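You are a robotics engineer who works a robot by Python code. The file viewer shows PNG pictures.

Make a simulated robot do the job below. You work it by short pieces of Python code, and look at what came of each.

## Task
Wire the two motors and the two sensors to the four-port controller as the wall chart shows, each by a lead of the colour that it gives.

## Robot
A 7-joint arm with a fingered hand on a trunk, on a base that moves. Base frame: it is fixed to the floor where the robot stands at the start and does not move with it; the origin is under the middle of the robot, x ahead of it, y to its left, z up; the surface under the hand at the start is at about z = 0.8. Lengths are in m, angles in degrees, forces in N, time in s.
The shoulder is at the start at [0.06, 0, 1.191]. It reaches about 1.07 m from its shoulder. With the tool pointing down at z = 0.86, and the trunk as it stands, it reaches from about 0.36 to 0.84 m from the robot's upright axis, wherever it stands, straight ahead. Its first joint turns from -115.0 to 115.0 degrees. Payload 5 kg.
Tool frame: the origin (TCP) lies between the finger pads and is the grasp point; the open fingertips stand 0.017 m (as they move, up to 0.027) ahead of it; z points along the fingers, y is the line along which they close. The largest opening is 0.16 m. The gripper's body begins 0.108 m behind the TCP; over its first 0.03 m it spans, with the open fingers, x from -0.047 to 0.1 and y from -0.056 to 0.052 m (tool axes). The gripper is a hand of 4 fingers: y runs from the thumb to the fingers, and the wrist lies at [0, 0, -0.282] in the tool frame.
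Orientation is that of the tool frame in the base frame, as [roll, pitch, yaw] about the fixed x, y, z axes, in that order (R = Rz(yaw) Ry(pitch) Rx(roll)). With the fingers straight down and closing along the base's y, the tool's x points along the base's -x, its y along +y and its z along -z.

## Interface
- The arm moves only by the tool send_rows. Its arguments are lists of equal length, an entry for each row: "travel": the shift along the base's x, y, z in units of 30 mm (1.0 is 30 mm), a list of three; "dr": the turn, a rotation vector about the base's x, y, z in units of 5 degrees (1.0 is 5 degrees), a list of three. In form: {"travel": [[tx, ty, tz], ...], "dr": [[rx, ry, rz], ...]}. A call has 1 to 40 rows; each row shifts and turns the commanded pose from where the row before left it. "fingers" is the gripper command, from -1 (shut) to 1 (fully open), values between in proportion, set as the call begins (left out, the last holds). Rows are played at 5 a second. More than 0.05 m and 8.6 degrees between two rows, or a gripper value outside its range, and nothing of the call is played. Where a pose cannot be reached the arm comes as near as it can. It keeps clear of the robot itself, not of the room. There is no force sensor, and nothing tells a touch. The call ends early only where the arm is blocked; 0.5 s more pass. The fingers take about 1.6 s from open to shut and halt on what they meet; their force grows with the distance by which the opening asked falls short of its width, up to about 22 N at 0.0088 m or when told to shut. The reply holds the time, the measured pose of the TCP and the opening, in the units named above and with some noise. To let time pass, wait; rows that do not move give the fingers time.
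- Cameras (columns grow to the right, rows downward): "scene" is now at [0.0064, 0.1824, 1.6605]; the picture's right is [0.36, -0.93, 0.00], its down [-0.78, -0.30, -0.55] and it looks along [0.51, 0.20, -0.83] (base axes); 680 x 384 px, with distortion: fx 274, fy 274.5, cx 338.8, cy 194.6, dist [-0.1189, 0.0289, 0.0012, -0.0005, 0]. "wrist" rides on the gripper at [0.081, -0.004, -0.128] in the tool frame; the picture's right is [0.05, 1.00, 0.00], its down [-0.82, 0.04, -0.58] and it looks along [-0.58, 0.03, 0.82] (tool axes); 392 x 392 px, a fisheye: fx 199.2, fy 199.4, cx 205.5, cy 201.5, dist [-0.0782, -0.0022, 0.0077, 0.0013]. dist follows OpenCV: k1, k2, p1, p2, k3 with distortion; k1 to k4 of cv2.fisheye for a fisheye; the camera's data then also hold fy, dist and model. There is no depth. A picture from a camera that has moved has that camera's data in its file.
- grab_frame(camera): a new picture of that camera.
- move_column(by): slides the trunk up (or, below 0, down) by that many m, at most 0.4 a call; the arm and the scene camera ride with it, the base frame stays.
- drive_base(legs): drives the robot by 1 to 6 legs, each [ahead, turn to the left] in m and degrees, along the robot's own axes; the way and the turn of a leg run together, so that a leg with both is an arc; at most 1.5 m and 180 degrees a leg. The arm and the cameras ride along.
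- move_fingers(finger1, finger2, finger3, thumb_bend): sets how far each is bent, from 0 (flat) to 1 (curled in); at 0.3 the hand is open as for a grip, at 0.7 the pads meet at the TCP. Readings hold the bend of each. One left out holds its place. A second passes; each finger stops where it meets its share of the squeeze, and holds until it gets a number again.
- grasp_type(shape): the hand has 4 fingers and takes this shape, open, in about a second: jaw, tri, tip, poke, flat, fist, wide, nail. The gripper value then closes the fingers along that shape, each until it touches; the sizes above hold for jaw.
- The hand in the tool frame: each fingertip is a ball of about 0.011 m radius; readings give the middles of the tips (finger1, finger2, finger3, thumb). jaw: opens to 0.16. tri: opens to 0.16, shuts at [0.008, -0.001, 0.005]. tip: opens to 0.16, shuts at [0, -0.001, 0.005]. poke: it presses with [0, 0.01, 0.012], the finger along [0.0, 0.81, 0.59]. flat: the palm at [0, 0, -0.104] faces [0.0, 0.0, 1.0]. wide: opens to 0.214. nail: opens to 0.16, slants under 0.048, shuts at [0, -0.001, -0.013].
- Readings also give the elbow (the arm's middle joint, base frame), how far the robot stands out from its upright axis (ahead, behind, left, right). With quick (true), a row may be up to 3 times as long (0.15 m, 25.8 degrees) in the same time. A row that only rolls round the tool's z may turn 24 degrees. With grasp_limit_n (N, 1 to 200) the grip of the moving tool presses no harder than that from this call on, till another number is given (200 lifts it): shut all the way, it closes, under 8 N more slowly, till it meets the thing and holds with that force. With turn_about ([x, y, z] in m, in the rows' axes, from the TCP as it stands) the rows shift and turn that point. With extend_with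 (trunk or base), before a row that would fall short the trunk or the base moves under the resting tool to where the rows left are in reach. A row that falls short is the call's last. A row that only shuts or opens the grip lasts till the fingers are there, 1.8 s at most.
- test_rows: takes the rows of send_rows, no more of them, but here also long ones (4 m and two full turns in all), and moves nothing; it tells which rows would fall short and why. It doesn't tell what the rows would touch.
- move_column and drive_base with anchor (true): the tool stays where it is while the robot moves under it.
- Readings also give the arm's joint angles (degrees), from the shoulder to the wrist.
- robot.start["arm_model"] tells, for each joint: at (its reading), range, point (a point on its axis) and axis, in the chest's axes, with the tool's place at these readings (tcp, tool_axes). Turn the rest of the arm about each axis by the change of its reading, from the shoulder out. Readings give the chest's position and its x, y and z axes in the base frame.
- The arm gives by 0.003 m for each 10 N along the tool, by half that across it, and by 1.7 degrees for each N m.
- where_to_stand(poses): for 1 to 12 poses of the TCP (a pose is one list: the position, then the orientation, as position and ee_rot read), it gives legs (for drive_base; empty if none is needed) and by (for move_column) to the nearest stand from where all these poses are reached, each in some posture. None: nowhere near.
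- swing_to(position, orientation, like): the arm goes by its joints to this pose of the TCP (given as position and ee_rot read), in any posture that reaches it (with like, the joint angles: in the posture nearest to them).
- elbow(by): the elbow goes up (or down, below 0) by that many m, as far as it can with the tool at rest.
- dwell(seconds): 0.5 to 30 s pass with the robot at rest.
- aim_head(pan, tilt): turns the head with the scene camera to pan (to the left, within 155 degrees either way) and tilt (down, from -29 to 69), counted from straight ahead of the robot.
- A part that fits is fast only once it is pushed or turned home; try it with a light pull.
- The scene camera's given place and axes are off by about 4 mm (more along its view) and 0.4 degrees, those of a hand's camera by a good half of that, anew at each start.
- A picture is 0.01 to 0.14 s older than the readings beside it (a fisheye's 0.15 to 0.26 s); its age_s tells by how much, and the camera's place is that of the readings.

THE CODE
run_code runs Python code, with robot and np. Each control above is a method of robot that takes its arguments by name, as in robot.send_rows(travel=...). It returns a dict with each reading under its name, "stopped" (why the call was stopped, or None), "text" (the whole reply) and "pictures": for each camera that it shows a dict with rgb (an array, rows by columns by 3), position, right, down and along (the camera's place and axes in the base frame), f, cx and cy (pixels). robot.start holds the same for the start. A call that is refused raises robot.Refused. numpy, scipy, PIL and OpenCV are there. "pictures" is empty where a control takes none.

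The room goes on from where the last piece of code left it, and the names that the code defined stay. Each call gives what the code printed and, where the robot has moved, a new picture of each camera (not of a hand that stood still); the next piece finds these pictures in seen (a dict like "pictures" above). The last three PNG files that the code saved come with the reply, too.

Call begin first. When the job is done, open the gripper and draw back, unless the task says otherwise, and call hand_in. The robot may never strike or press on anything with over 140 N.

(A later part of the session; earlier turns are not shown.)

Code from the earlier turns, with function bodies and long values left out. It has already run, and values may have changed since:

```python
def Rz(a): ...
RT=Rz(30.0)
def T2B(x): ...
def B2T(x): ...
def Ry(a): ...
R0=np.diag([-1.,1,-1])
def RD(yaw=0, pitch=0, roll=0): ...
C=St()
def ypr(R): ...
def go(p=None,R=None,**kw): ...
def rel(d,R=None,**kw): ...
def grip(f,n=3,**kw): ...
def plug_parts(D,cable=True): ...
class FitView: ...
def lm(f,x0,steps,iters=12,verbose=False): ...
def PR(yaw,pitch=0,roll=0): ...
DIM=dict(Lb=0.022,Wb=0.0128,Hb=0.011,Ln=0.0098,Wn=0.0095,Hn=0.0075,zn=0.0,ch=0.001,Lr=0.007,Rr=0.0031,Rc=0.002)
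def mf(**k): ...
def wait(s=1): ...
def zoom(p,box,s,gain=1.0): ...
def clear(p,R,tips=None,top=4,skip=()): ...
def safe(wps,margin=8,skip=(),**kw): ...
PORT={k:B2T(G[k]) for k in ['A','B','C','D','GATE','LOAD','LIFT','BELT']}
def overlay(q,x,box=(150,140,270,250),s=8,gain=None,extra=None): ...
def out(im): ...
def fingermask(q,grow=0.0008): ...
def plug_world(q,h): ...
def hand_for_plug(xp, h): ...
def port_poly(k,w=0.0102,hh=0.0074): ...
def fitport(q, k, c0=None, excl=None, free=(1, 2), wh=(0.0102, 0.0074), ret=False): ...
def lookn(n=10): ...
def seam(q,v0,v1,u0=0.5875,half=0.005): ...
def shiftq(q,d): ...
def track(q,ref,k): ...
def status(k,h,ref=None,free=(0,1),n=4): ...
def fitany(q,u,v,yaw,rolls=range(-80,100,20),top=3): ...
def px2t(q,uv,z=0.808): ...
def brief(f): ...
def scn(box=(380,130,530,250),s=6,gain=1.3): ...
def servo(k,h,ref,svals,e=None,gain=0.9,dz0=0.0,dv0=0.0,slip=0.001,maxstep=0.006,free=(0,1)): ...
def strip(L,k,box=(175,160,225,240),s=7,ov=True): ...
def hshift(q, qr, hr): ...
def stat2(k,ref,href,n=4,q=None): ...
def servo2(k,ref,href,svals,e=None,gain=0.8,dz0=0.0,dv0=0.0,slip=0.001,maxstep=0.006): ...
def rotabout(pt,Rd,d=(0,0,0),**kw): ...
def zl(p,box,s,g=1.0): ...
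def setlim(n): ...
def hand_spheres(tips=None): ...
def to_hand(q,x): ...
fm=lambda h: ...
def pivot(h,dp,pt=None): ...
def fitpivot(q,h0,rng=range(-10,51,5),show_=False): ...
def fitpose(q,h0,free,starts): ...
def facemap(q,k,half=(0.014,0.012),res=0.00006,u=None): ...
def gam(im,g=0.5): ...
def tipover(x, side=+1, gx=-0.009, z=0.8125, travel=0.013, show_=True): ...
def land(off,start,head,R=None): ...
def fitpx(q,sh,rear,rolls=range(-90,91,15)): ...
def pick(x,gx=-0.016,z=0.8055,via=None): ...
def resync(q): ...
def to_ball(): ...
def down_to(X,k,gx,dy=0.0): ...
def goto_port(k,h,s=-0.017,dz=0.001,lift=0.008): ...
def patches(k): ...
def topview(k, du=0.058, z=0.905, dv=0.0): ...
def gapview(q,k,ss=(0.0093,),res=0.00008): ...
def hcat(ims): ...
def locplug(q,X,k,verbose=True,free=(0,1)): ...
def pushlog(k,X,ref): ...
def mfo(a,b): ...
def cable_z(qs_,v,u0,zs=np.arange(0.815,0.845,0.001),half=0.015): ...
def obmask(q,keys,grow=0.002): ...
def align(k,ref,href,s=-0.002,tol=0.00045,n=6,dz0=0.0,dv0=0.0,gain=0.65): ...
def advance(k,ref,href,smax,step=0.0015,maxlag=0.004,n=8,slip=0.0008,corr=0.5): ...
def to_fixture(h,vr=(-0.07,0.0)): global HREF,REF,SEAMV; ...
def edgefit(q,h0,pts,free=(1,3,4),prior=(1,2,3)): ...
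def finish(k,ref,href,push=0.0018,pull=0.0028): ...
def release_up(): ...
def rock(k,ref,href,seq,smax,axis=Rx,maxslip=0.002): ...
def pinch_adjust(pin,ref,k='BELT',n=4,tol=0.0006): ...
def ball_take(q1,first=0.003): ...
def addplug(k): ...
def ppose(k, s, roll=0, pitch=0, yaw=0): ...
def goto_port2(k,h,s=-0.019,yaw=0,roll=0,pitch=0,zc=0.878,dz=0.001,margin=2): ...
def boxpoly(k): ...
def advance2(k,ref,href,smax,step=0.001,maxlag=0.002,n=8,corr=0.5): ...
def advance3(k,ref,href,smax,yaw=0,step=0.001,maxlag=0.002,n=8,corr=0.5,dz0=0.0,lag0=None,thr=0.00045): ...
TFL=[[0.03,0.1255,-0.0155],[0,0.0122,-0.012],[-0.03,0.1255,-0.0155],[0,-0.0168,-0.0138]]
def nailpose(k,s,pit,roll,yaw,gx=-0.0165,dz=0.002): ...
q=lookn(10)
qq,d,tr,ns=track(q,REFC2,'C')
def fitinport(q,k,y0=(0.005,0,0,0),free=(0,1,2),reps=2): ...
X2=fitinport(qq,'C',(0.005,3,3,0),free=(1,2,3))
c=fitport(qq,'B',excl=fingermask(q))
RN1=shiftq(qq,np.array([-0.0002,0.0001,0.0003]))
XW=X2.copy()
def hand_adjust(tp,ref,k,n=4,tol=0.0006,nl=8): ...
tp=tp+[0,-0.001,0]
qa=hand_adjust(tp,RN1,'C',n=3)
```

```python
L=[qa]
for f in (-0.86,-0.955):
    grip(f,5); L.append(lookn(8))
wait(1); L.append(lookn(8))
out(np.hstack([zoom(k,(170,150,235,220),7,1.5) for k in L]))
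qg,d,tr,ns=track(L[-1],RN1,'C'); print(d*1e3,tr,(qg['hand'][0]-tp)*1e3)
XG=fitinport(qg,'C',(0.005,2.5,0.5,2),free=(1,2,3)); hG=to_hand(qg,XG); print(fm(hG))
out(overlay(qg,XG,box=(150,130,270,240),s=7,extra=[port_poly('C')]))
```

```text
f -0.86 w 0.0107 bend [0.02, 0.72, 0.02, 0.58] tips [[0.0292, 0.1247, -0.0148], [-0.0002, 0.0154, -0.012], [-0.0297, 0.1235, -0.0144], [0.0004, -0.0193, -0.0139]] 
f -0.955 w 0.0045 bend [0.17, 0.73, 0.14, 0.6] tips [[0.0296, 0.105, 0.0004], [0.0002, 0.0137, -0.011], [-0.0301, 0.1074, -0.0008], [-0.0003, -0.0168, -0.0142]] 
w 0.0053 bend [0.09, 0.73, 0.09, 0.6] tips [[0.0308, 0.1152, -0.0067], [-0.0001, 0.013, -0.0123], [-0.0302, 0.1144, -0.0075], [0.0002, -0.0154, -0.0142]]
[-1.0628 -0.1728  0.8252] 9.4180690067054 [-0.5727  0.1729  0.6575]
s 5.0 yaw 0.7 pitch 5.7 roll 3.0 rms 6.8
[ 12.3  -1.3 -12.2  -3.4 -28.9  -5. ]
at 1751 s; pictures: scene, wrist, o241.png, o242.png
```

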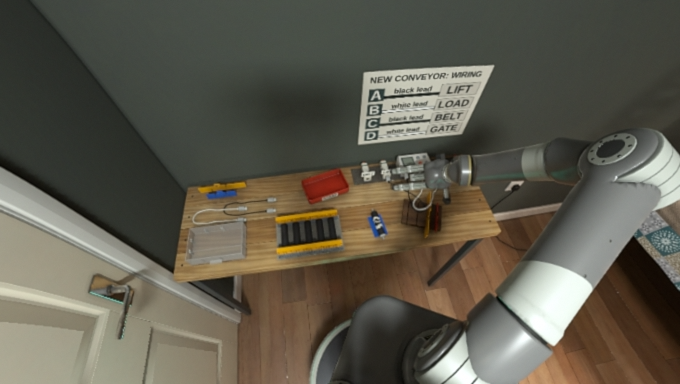

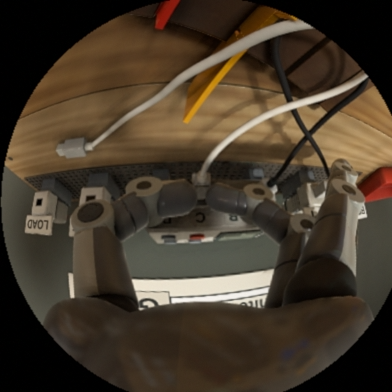

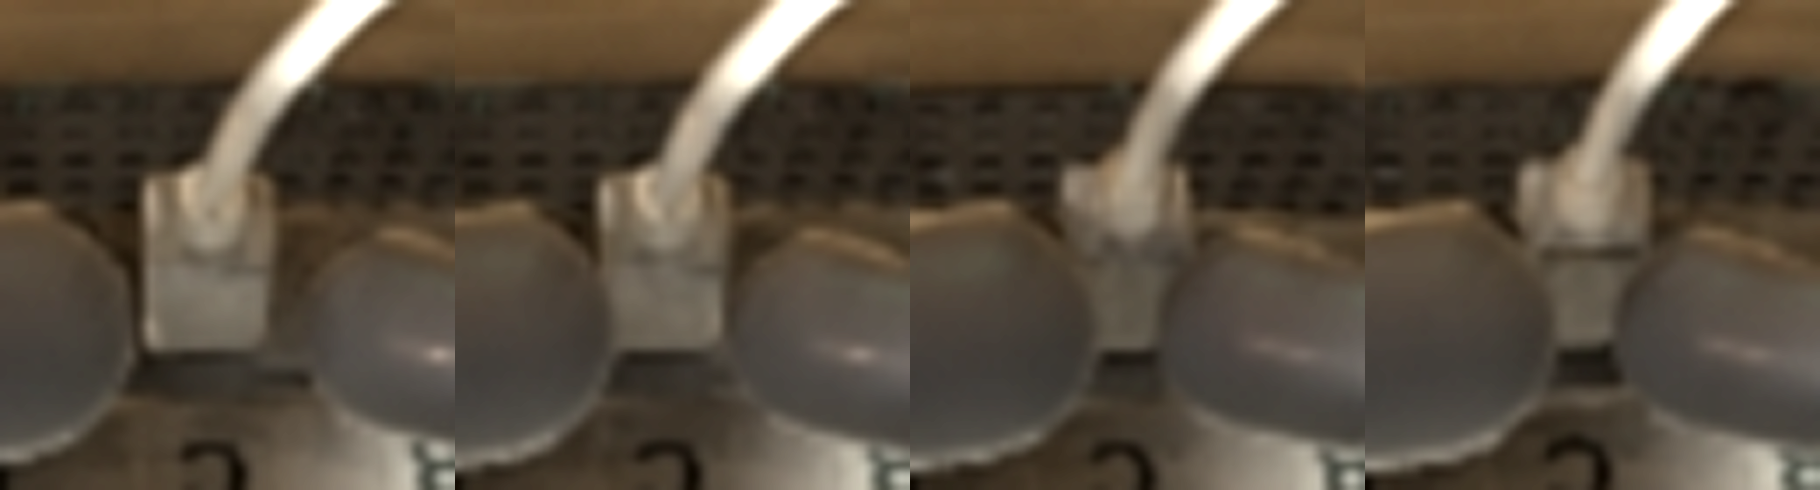

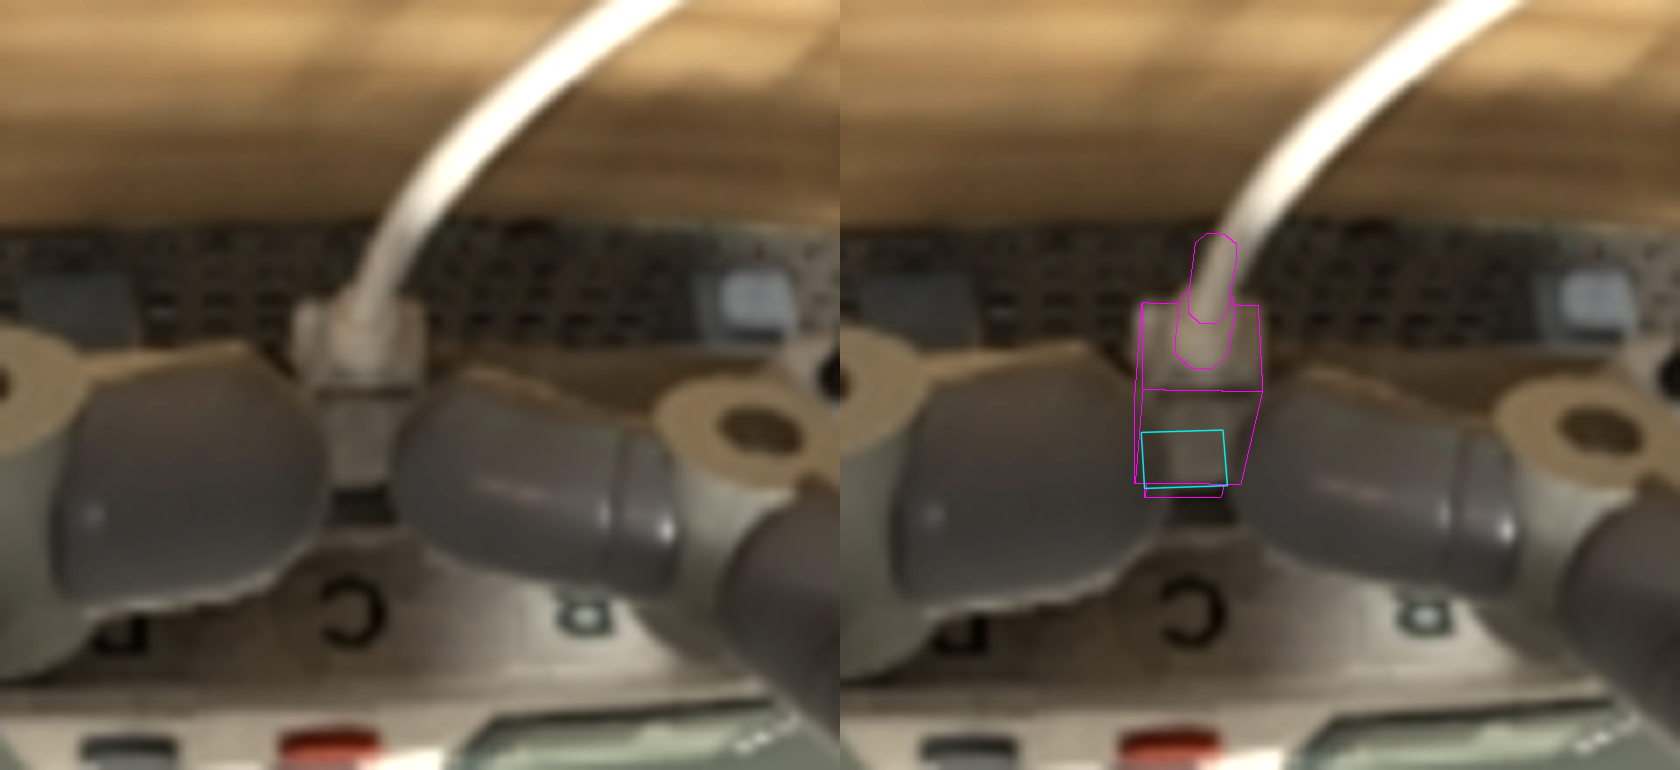

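```python
wait(2); wait(2)
for pit in (0,3,6):
  for roll in (0,3):
    for yaw in (0,3):
        o=[]
        for s in (0.005,0.0093):
            p,R=hand_for_plug(ppose('B',s,roll,pit,yaw),hG); c=clear(p,R,tips=TFL,top=12)
            o.append([next(x[0] for x in c if x[1].startswith(a)) if any(x[1].startswith(a) for x in c) else None for a in('f3','f2','f1','th')])
        print(pit,roll,yaw,np.round(ypr(R)),o)
```

```text
w 0.0053 bend [0.09, 0.73, 0.09, 0.6] tips [[0.0308, 0.1152, -0.0067], [-0.0001, 0.013, -0.0123], [-0.0302, 0.1144, -0.0075], [0.0002, -0.0154, -0.0142]]
w 0.0053 bend [0.09, 0.73, 0.09, 0.6] tips [[0.0308, 0.1152, -0.0067], [-0.0001, 0.013, -0.0123], [-0.0302, 0.1144, -0.0075], [0.0002, -0.0154, -0.0142]]
0 0 0 [ 3. 29.  3.] [[0.6, 5.2, 32.9, 14.5], [-3.1, 3.7, 29.0, 10.2]]
0 0 3 [ 6. 29.  3.] [[6.8, 6.0, None, 13.5], [2.7, 4.2, 33.8, 9.2]]
0 3 0 [ 3. 29.  6.] [[4.5, 6.2, 33.9, 14.5], [2.0, 4.8, 30.1, 10.2]]
0 3 3 [ 6. 29.  6.] [[9.4, 7.0, None, 13.5], [5.9, 5.4, 34.8, 9.2]]
3 0 0 [ 3. 32.  3.] [[2.4, 4.3, None, 15.3], [-1.5, 2.6, 29.1, 11.0]]
3 0 3 [ 6. 32.  3.] [[8.7, 5.2, None, 14.3], [4.6, 3.3, None, 10.0]]
3 3 0 [ 3. 32.  6.] [[5.8, 5.4, None, 15.2], [3.0, 3.8, 30.1, 10.9]]
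3 3 3 [ 6. 32.  6.] [[11.2, 6.3, None, 14.2], [7.6, 4.5, None, 9.9]]
6 0 0 [ 3. 35.  3.] [[4.2, 3.6, None, 16.0], [0.2, 1.7, None, 11.7]]
6 0 3 [ 6. 35.  3.] [[10.6, 4.6, None, 15.0], [6.5, 2.5, None, 10.8]]
6 3 0 [ 3. 35.  6.] [[7.4, 4.6, None, 15.9], [4.3, 2.8, None, 11.6]]
6 3 3 [ 6. 35.  6.] [[13.0, 5.6, None, 14.9], [9.4, 3.6, None, 10.6]]
at 1755 s; pictures: scene, wrist
```

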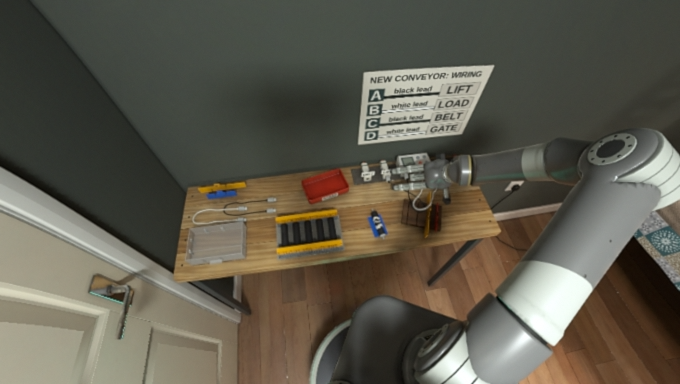

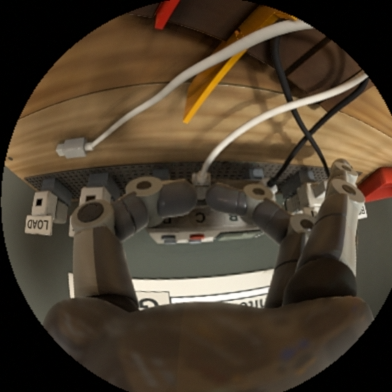

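```python
mf(finger1=0.0,finger3=0.0); wait(1); L=[qg,lookn(8)]
qq,d,tr,ns=track(L[-1],RN1,'C'); pt=PORT['C']+(B2T(C.p)-qq['hand'][0])
rotabout(pt,Ry(5),dstep=2,step=0.002); L.append(lookn(10))
qg2,d,tr,ns=track(L[-1],RN1,'C'); print(d*1e3,tr,ypr(qg2['hand'][1]),qg2['hand'][0],C.last['fingertips'],C.last['bend'])
XG=fitinport(qg2,'C',(0.005,1,1,2),free=(1,2,3)); hG=to_hand(qg2,XG); print(fm(hG))
out(np.hstack([zoom(k,(170,150,235,220),7,1.5) for k in L]))
out(overlay(qg2,XG,box=(150,130,270,240),s=7,extra=[port_poly('C')]))
```

```text
{'finger1': 0.0, 'finger3': 0.0} w 0.1256 bend [0.03, 0.73, 0.05, 0.6] tips [[0.0304, 0.1223, -0.0118], [-0.0001, 0.013, -0.0123], [-0.0299, 0.1185, -0.0106], [0.0002, -0.0154, -0.0142]] 
w 0.1264 bend [0.02, 0.73, 0.06, 0.6] tips [[0.0306, 0.1227, -0.0132], [-0.0001, 0.013, -0.0123], [-0.0297, 0.1178, -0.0088], [0.0002, -0.0154, -0.0142]]
[-1.2452  0.2919  0.643 ] 8.918814730676916 [ 3.5399 30.1413  6.3962] [ 0.6585 -0.2502  0.8418] [[0.0306, 0.1227, -0.0132], [-0.0001, 0.013, -0.0123], [-0.0297, 0.1178, -0.0088], [0.0002, -0.0154, -0.0142]] [0.02, 0.73, 0.06, 0.6]
s 5.0 yaw -0.9 pitch -1.2 roll 0.4 rms 8.8
[ 10.6  -2.  -12.5  -5.7 -30.7  -8.8]
at 1759 s; pictures: scene, wrist, o243.png, o244.png
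```

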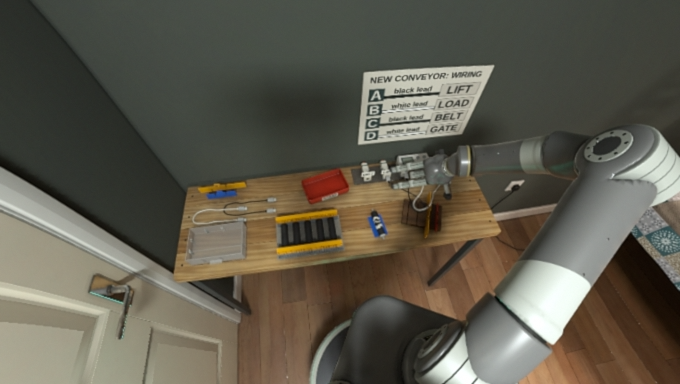

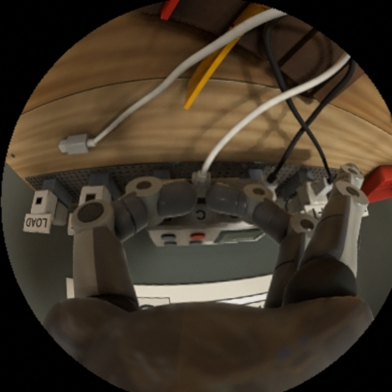

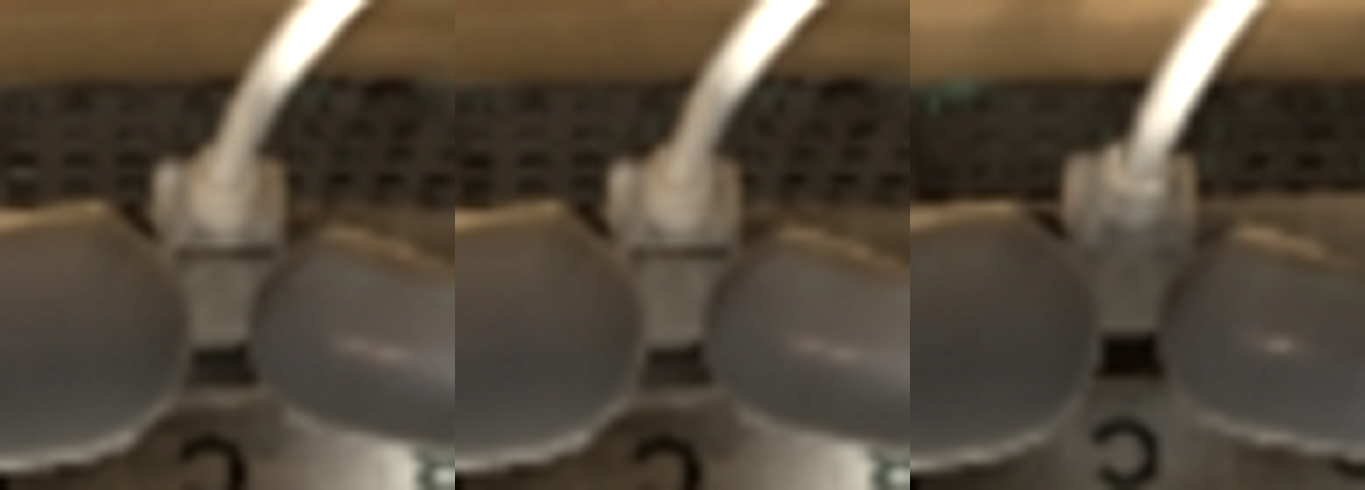

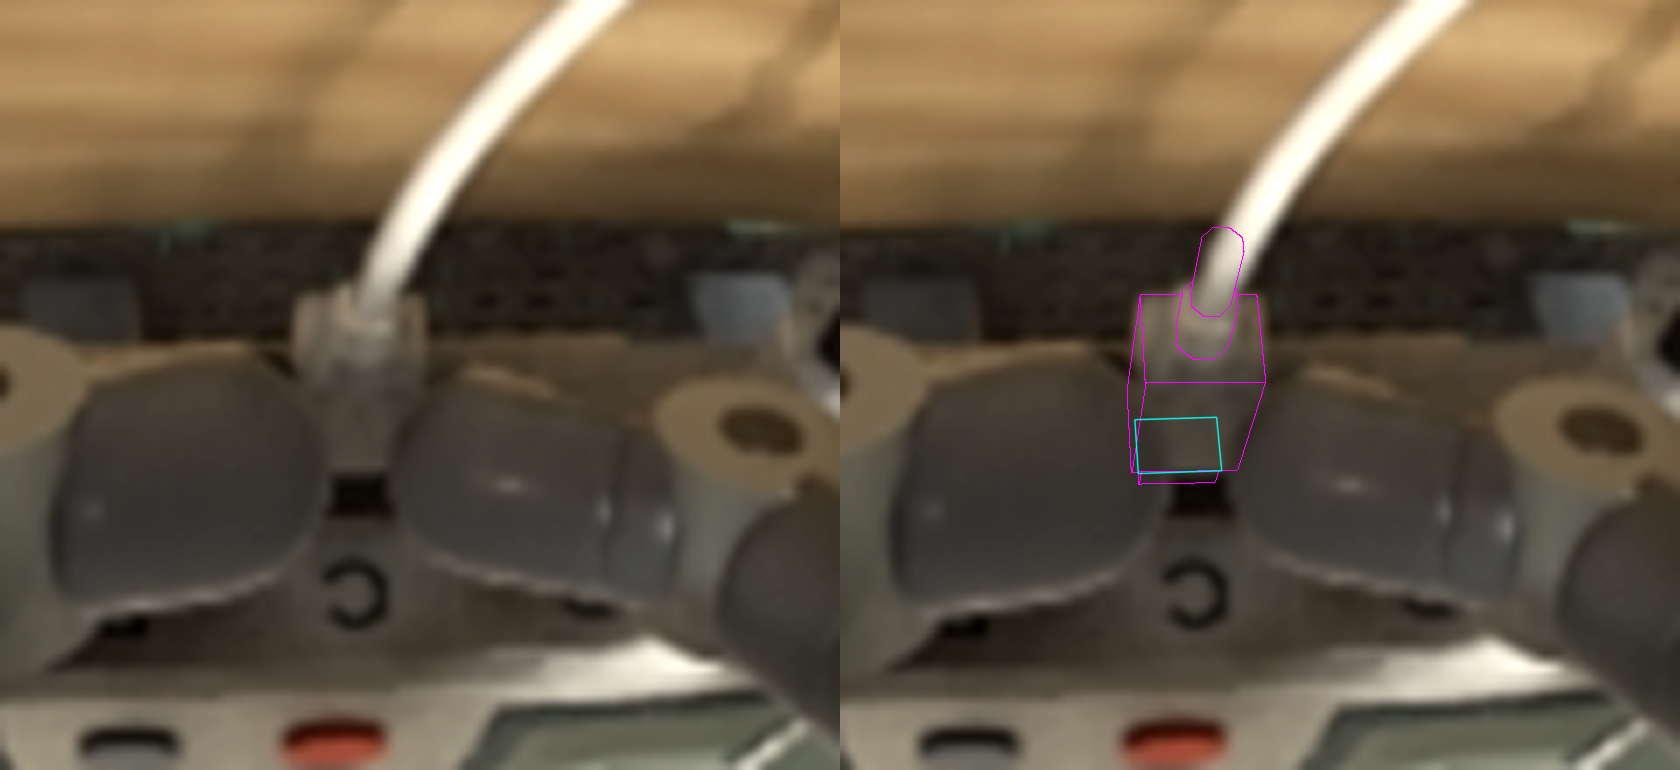

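```python
print(clear(qg2['hand'][0],qg2['hand'][1],top=4))
grip(-0.82,4); q=lookn(8); qq,d,tr,ns=track(q,RN1,'C'); resync(q)
X3=fitinport(qq,'C',(0.005,1,1,1),free=(1,2,3)); out(overlay(qq,X3,box=(150,130,270,240),s=7,extra=[port_poly('C')]))
print(qq['hand'][0],ypr(qq['hand'][1]))
```

```text
[(-0.9, 'f3', 'LIFTlab'), (12.3, 'f3', 'LIFT'), (13.8, 'thtip', 'ctrl'), (14.1, 'th', 'ctrl')]
f -0.82 w 0.0133 bend [0.04, 0.72, 0.06, 0.57] tips [[0.0296, 0.1209, -0.0112], [-0.0003, 0.017, -0.0114], [-0.0297, 0.1178, -0.0088], [0.0007, -0.0204, -0.0138]] 
s 5.0 yaw -1.1 pitch -3.9 roll 4.6 rms 7.3
[ 0.6585 -0.2502  0.8421] [ 3.5835 30.1653  6.4851]
at 1761 s; pictures: scene, wrist, o245.png
```

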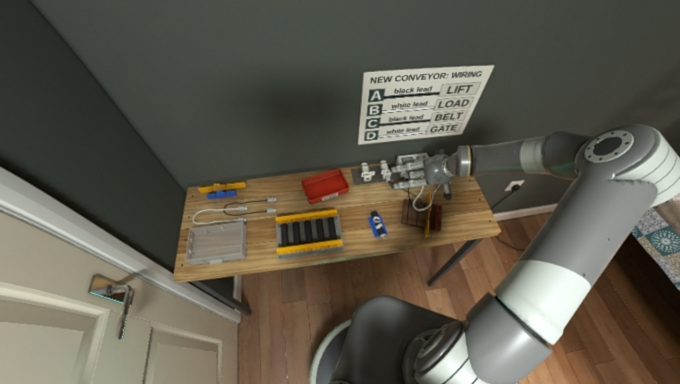

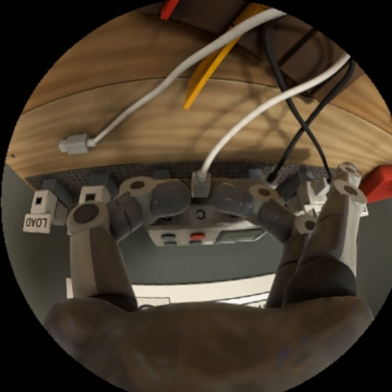

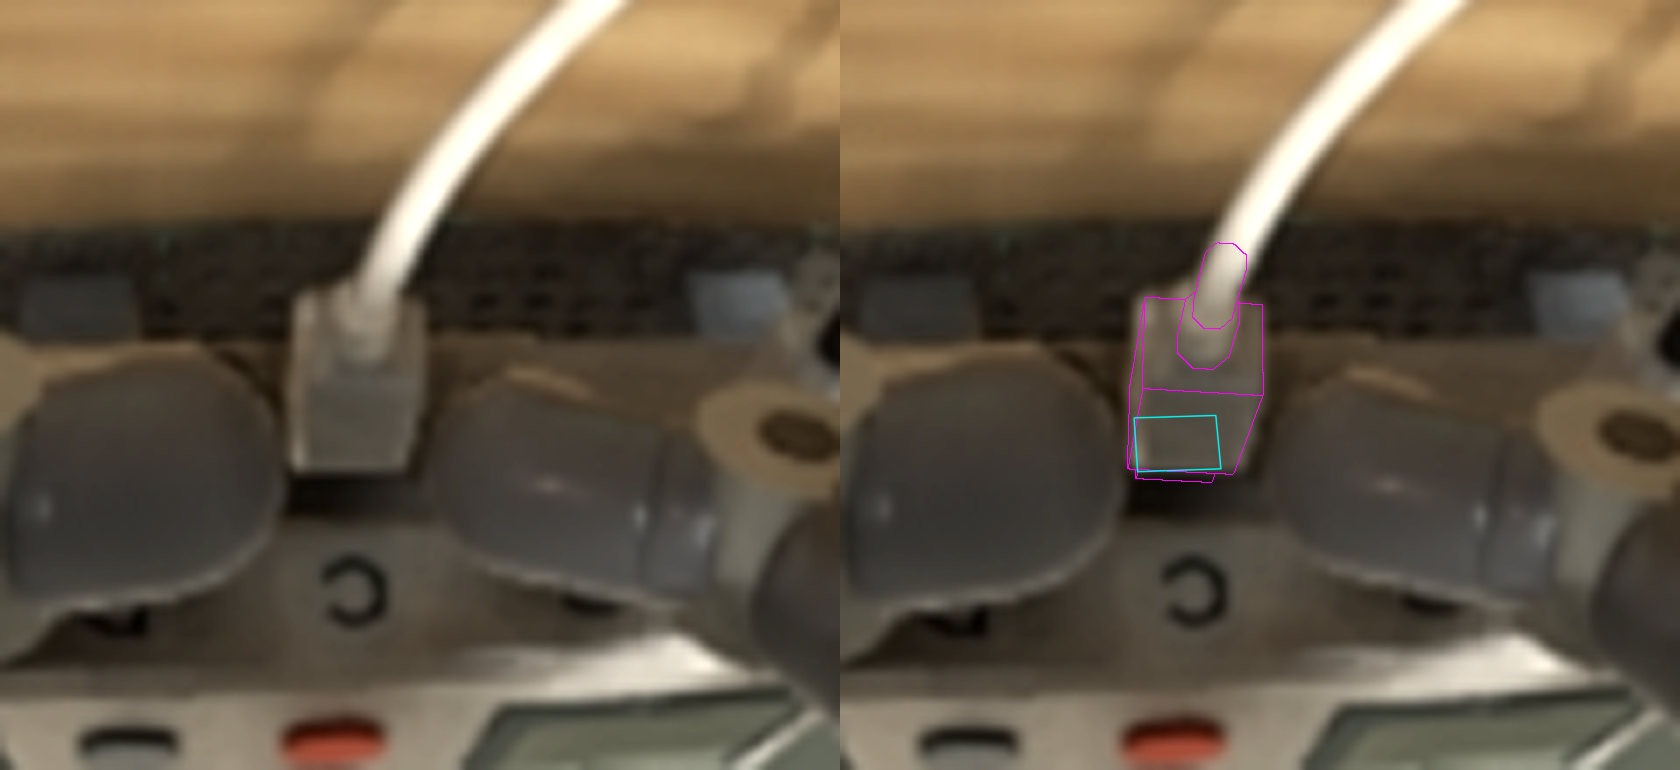

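```python
RN=RD(5.5,35,6); cur=B2T(C.p)
go(cur+[-0.0015,0,0],RN,step=0.002,dstep=2,verbose=False); grip(-0.80,3)
XW=ppose('C',0.005,0,-1,0.5)
tp=XW[:3]+Rz(1)@[-0.017,0.0008,0.0040]; print(tp,clear(tp,RN,top=3))
qa=hand_adjust(tp,RN1,'C',n=4)
out(overlay(qa,XW,box=(150,130,270,240),s=7,extra=[port_poly('C')]));print(C.last['bend'])
```

```text
f -0.8 w 0.0148 bend [0.01, 0.71, 0.07, 0.57] tips [[0.0303, 0.1249, -0.0156], [-0.0003, 0.017, -0.0114], [-0.0304, 0.116, -0.0086], [-0.0004, -0.0211, -0.0142]] 
[ 0.657  -0.2503  0.8402] [(4.7, 'f3', 'LIFTlab'), (14.4, 'f3', 'LIFT'), (14.6, 'thtip', 'ctrl')]
err [ 0.8 -1.   1. ] trk [-0.6 -0.6  0.4] 10.7 2 ypr [ 5.7 35.1  6.1]
err [-0.3  0.7 -0.9] trk [-1.4 -0.1  0.7] 10.4 2 ypr [ 5.7 35.   6.1]
err [-0.6 -1.   0.2] trk [-1.2  1.1  0.5] 10.9 2 ypr [ 5.7 35.   6.2]
err [ 0.6 -1.2  0.9] trk [-0.8  0.3  1.4] 10.5 2 ypr [ 5.7 35.   6.1]
[0.01, 0.71, 0.01, 0.57]
at 1767 s; pictures: scene, wrist, o246.png
```

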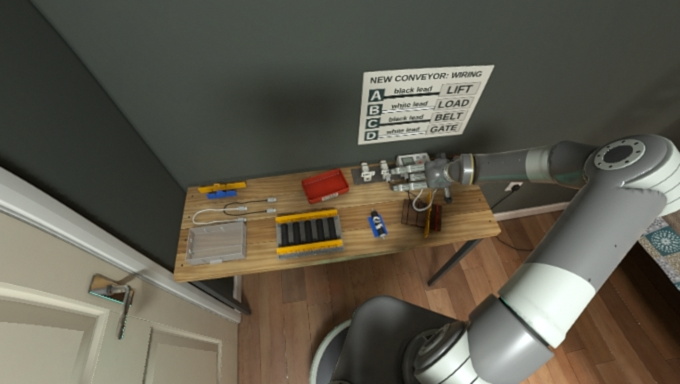

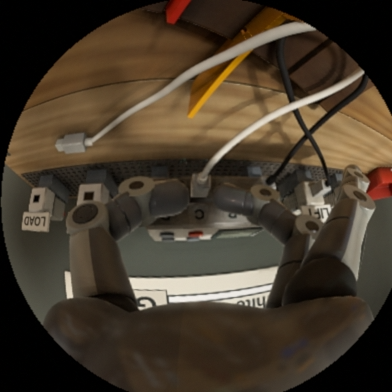

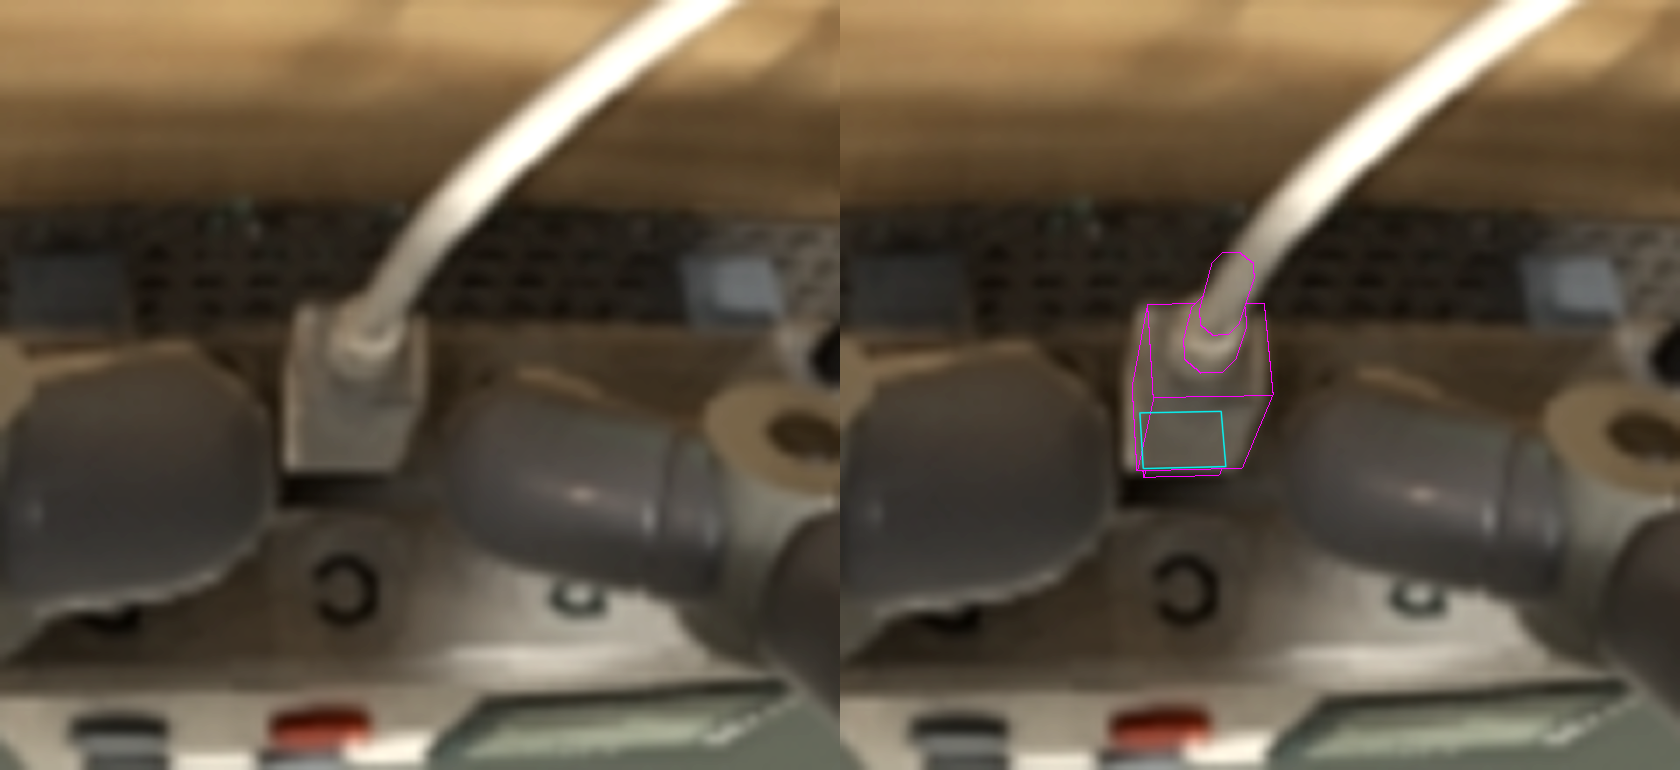

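```python
rel([-0.0003,0.0003,-0.0006],step=0.002,verbose=False)
qa=hand_adjust(tp,RN1,'C',n=1)
L=[qa]
for f in (-0.88,-0.955):
    grip(f,6); L.append(lookn(6))
mf(finger1=0.0,finger3=0.0); wait(1); L.append(lookn(10))
out(np.hstack([zoom(k,(170,150,235,220),7,1.5) for k in L]))
qg,d,tr,ns=track(L[-1],RN1,'C'); print(d*1e3,tr,(qg['hand'][0]-tp)*1e3,ypr(qg['hand'][1]))
XG=fitinport(qg,'C',(0.005,2.5,0.5,2),free=(1,2,3)); hG=to_hand(qg,XG); print(fm(hG))
out(overlay(qg,XG,box=(150,130,270,240),s=7,extra=[port_poly('C')]))
```

```text
err [-0.2 -0.3 -0.3] trk [-1.8  0.4  0.6] 10.8 2 ypr [ 5.7 35.   6.2]
f -0.88 w 0.0097 bend [0.02, 0.72, 0.02, 0.58] tips [[0.0304, 0.1247, -0.0151], [0.0006, 0.0158, -0.0121], [-0.0309, 0.1253, -0.0143], [0.0, -0.0179, -0.0142]] 
f -0.955 w 0.0051 bend [0.19, 0.73, 0.24, 0.6] tips [[0.03, 0.105, -0.0003], [-0.0004, 0.0127, -0.0116], [-0.0302, 0.0992, 0.0031], [0.0006, -0.016, -0.0143]] 
{'finger1': 0.0, 'finger3': 0.0} w 0.1297 bend [0.0, 0.73, 0.0, 0.6] tips [[0.0303, 0.126, -0.0158], [-0.0004, 0.0127, -0.0116], [-0.0298, 0.1248, -0.015], [0.0006, -0.016, -0.0143]] 
w 0.1289 bend [0.0, 0.73, 0.0, 0.6] tips [[0.0306, 0.1248, -0.0154], [-0.0004, 0.0127, -0.0116], [-0.0296, 0.1263, -0.0158], [0.0006, -0.016, -0.0143]]
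[-0.6158  0.6901  1.2351] 11.240468308716741 [-1.0133 -0.4682  0.1499] [ 5.5805 34.9882  6.178 ]
s 5.0 yaw 0.8 pitch 2.0 roll 9.3 rms 7.1
[ 12.3  -2.3 -13.7  -5.7 -32.3  -0.1]
at 1776 s; pictures: scene, wrist, o247.png, o248.png
```

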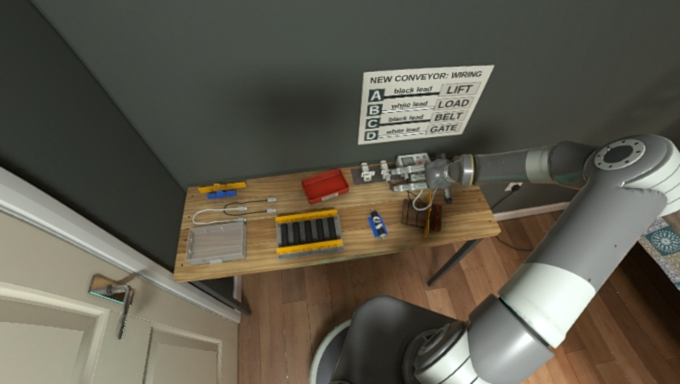

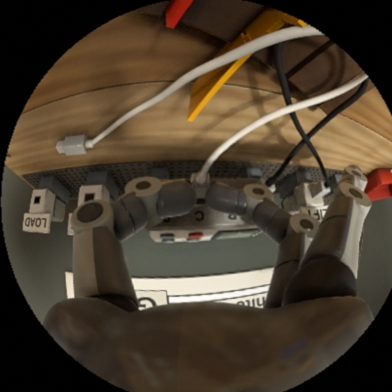

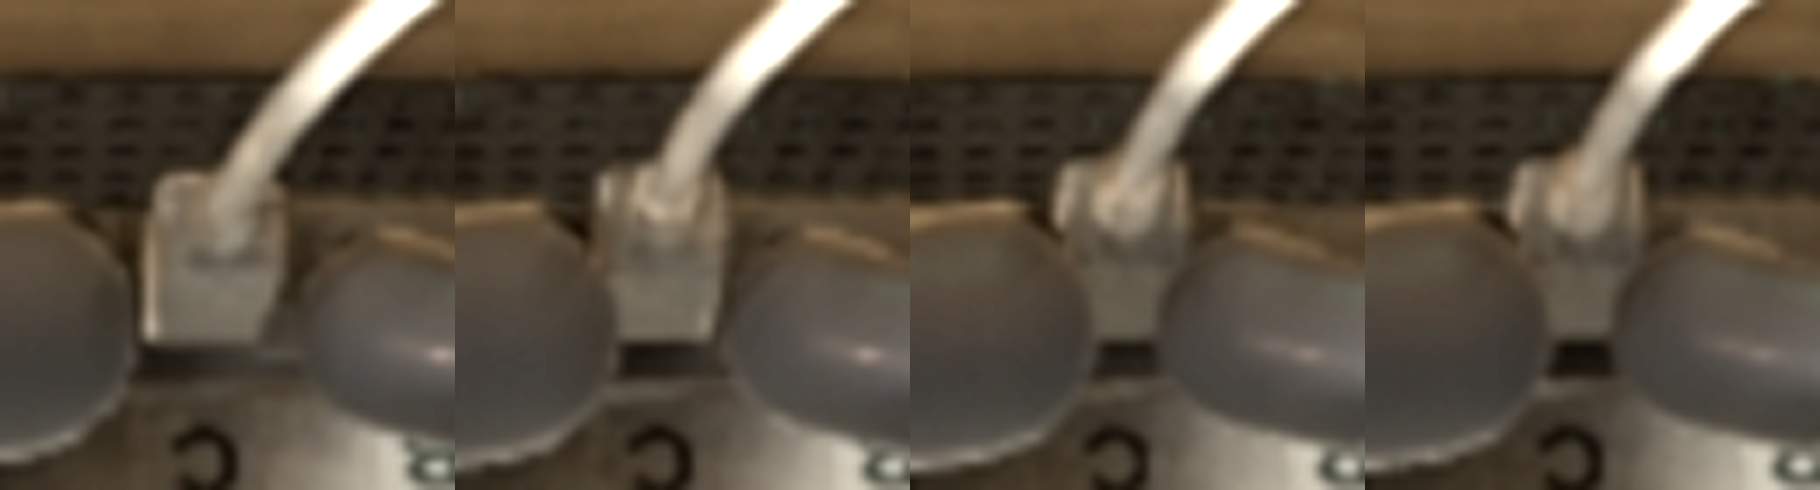

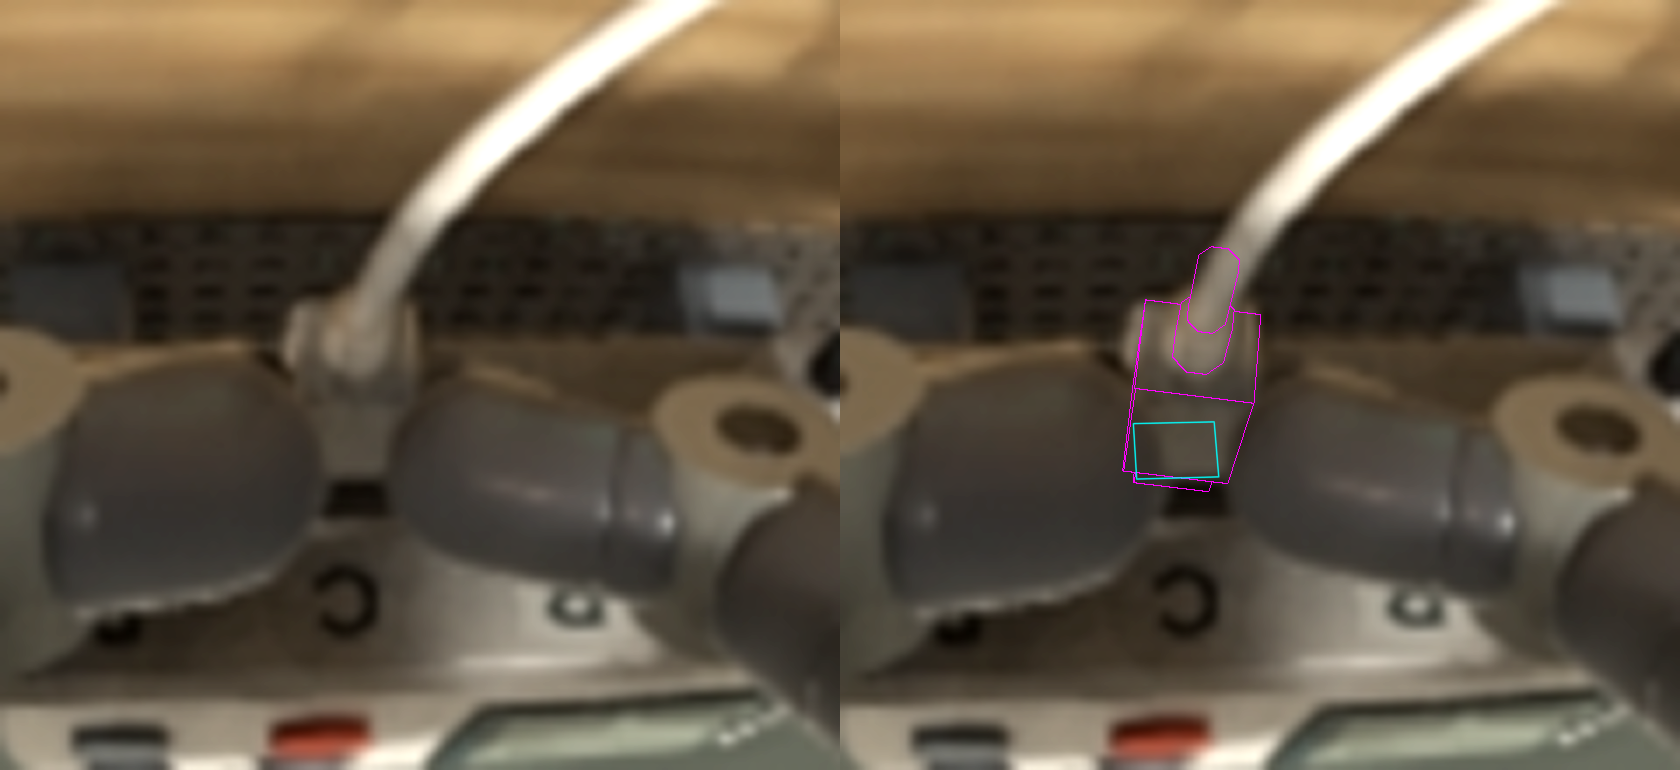

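```python
XG=ppose('C',0.005,3,2,3); hG=to_hand(qg,XG); print(fm(hG)); QG=qg
L=[qg]
for du in (0.002,0.002,0.003,0.005):
    rel([-du,-du*0.04,0],step=0.0015,verbose=False); q=lookn(8); qq,d,tr,ns=track(q,RN1,'C'); L.append(qq); h2,rms=hshift(q,qg,hG)
    print('h',fm(h2)[:2],round(rms,1),'hand',np.round((qq['hand'][0]-qg['hand'][0])*1e3,1),'lag',np.round((qq['hand'][0]-B2T(C.p))*1e3,1),C.last['fingertips'][1::2])
    if abs(h2[0]-hG[0])>0.002: print('SLIP'); break
out(np.hstack([zoom(k,(175,155,230,220),7,1.7) for k in L]))
```

```text
[ 12.3  -2.4 -13.7  -3.1 -32.6  -5. ]
h [12.4 -2.7] 5.7 hand [-1.4  0.5 -1. ] lag [-1.2 -1.1 -1.2] [[-0.0004, 0.0127, -0.0116], [-0.0004, -0.0166, -0.0132]]
h [12.6 -2.8] 6.6 hand [-3.3  0.8 -0.9] lag [-1.1 -0.6 -1.1] [[-0.0004, 0.0127, -0.0116], [-0.0004, -0.0166, -0.0132]]
h [12.6 -2.8] 6.9 hand [-5.7  0.3 -0.2] lag [-0.5 -1.  -0.4] [[-0.0004, 0.0127, -0.0116], [-0.0004, -0.0166, -0.0132]]
h [12.6 -2.8] 6.8 hand [-11.1   0.8  -0.8] lag [-1.  -0.3 -1. ] [[-0.0004, 0.0127, -0.0116], [-0.0004, -0.0166, -0.0132]]
at 1781 s; pictures: scene, wrist, o249.png
```

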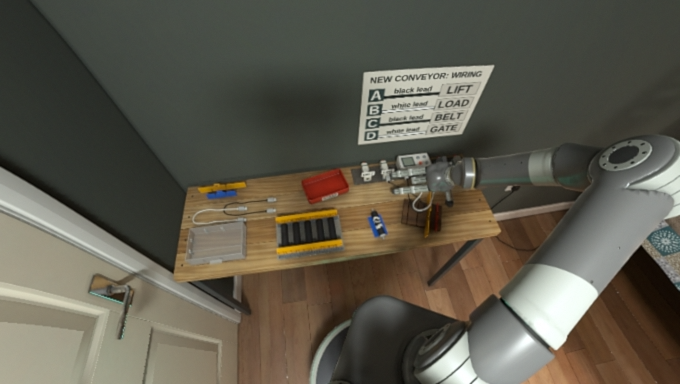

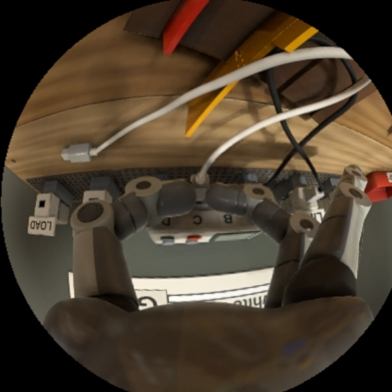

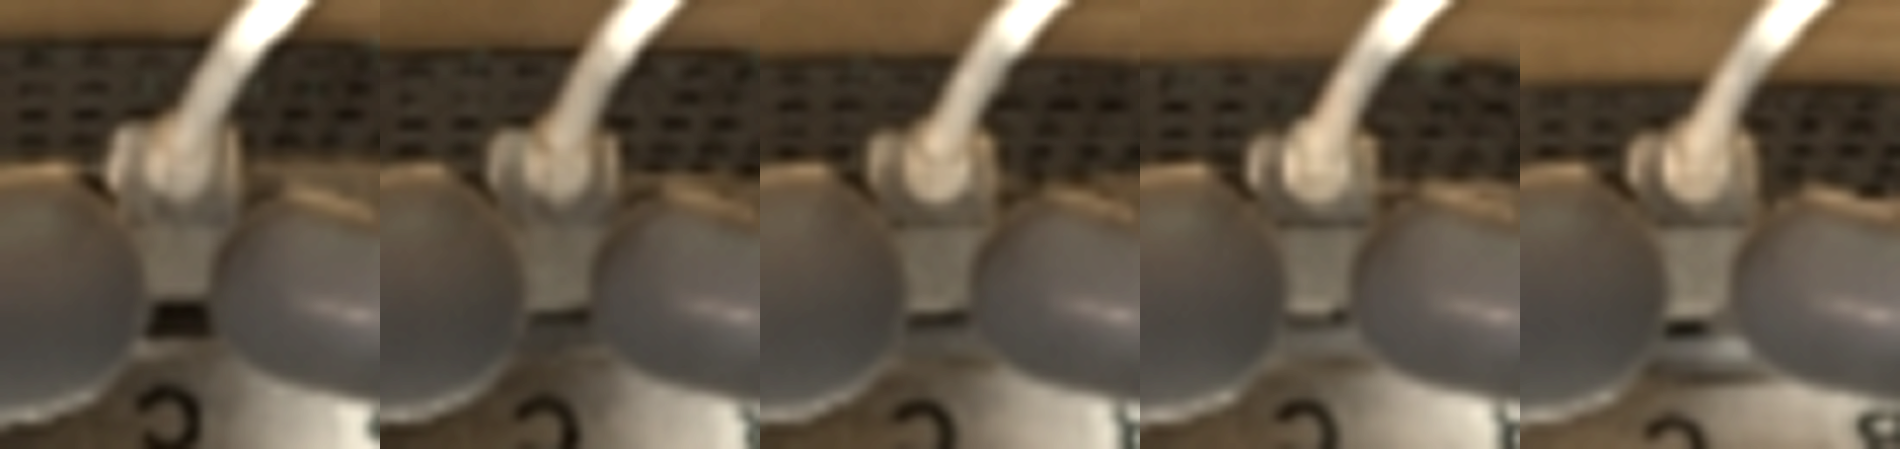

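```python
LL=[(k,hG+[0.0003,-0.0004,0,0,0,0],None) for k in L]
out(strip(LL,'C',box=(185,165,220,215),s=10))
```

```text
at 1781 s; pictures: o250.png
```

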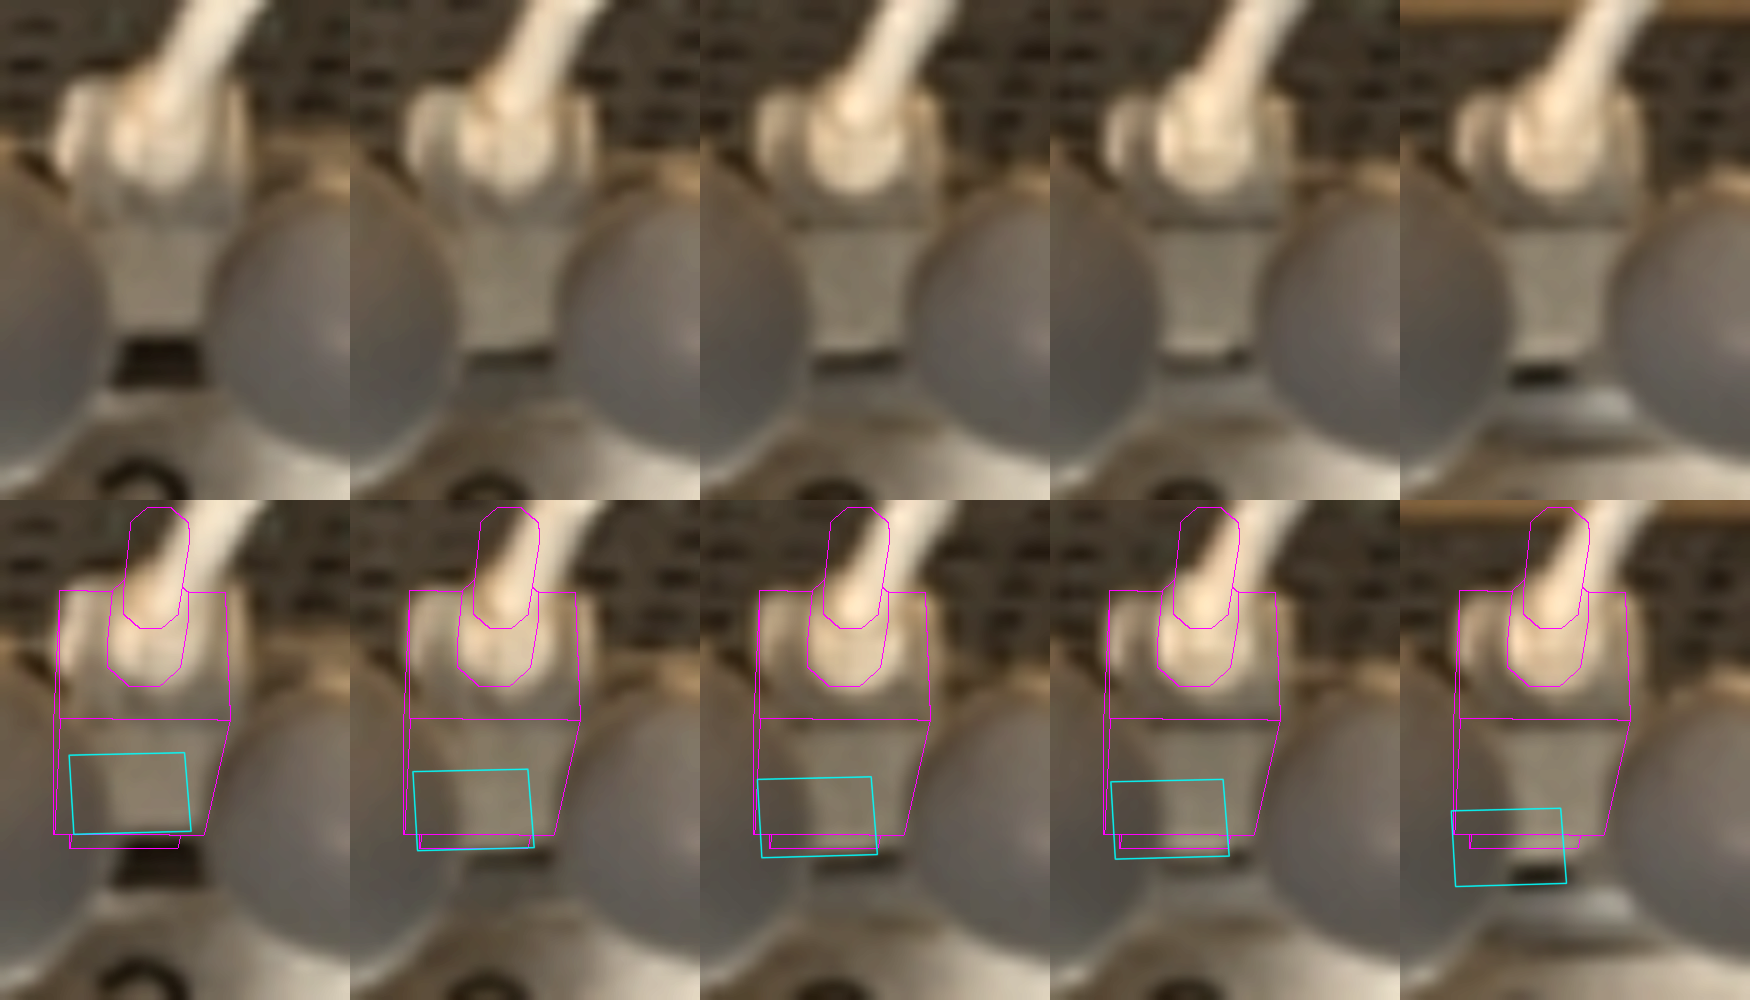

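```python
q0=L[-1]
xw=plug_world(q0,hG); xw[2]+=0.0007; hB=to_hand(q0,xw); hB[1]=-0.0021; hB[3]=-1; hB[5]=-2; print(fm(hB))
RB4=RD(3,35,4)
def hand_for_tip(k,e,h,R):
    M=R@R0.T; tip=h[:3]+PR(*h[3:6])@[DIM['Ln'],0,0]
    return PORT[k]+np.array(e)-M@tip
tp=hand_for_tip('B',[-0.012,0,0.002],hB,RB4); cur=B2T(C.p); print(tp,cur)
safe([(cur+[-0.006,0,0.012],None,0.004),(tp+[-0.002,0,0.012],RB4,0.005),(tp,RB4,0.003)],margin=3,dstep=2)
q=lookn(14); qq,d,tr,ns=track(q,RN1,'C'); print(d*1e3,tr,ns); h2,rms=hshift(q,q0,hB); print(fm(h2),rms,plug_world(qq,h2))
out(overlay(qq,plug_world(qq,h2),box=(160,150,245,225),s=10,extra=[port_poly('B'),port_poly('C')]))
```

```text
[ 12.7  -2.1 -13.1  -1.  -32.6  -2. ]
[ 0.6392 -0.2221  0.8413] [ 0.6458 -0.2496  0.8405]
clear [(18.2, 'f2tip', 'plugA'), (19.2, 'f2', 'plugA')]
t 1784.1 uvz [ 0.6386 -0.2222  0.84  ] ypr [ 3.  34.7  3.9] cmd [ 0.6392 -0.2221  0.8413] w 0.1288 J [19.0, 50.6, 25.8, 113.6, -29.2, -9.5, -93.6] stop None
[-0.6757  1.372   0.9604] 9.63878070516019 2
[ 12.6  -2.3 -13.1  -1.  -32.6  -2. ] 6.11944532663885 [ 0.6551 -0.2216  0.837   2.0928  1.9528  2.4831]
at 1785 s; pictures: scene, wrist, o251.png
```

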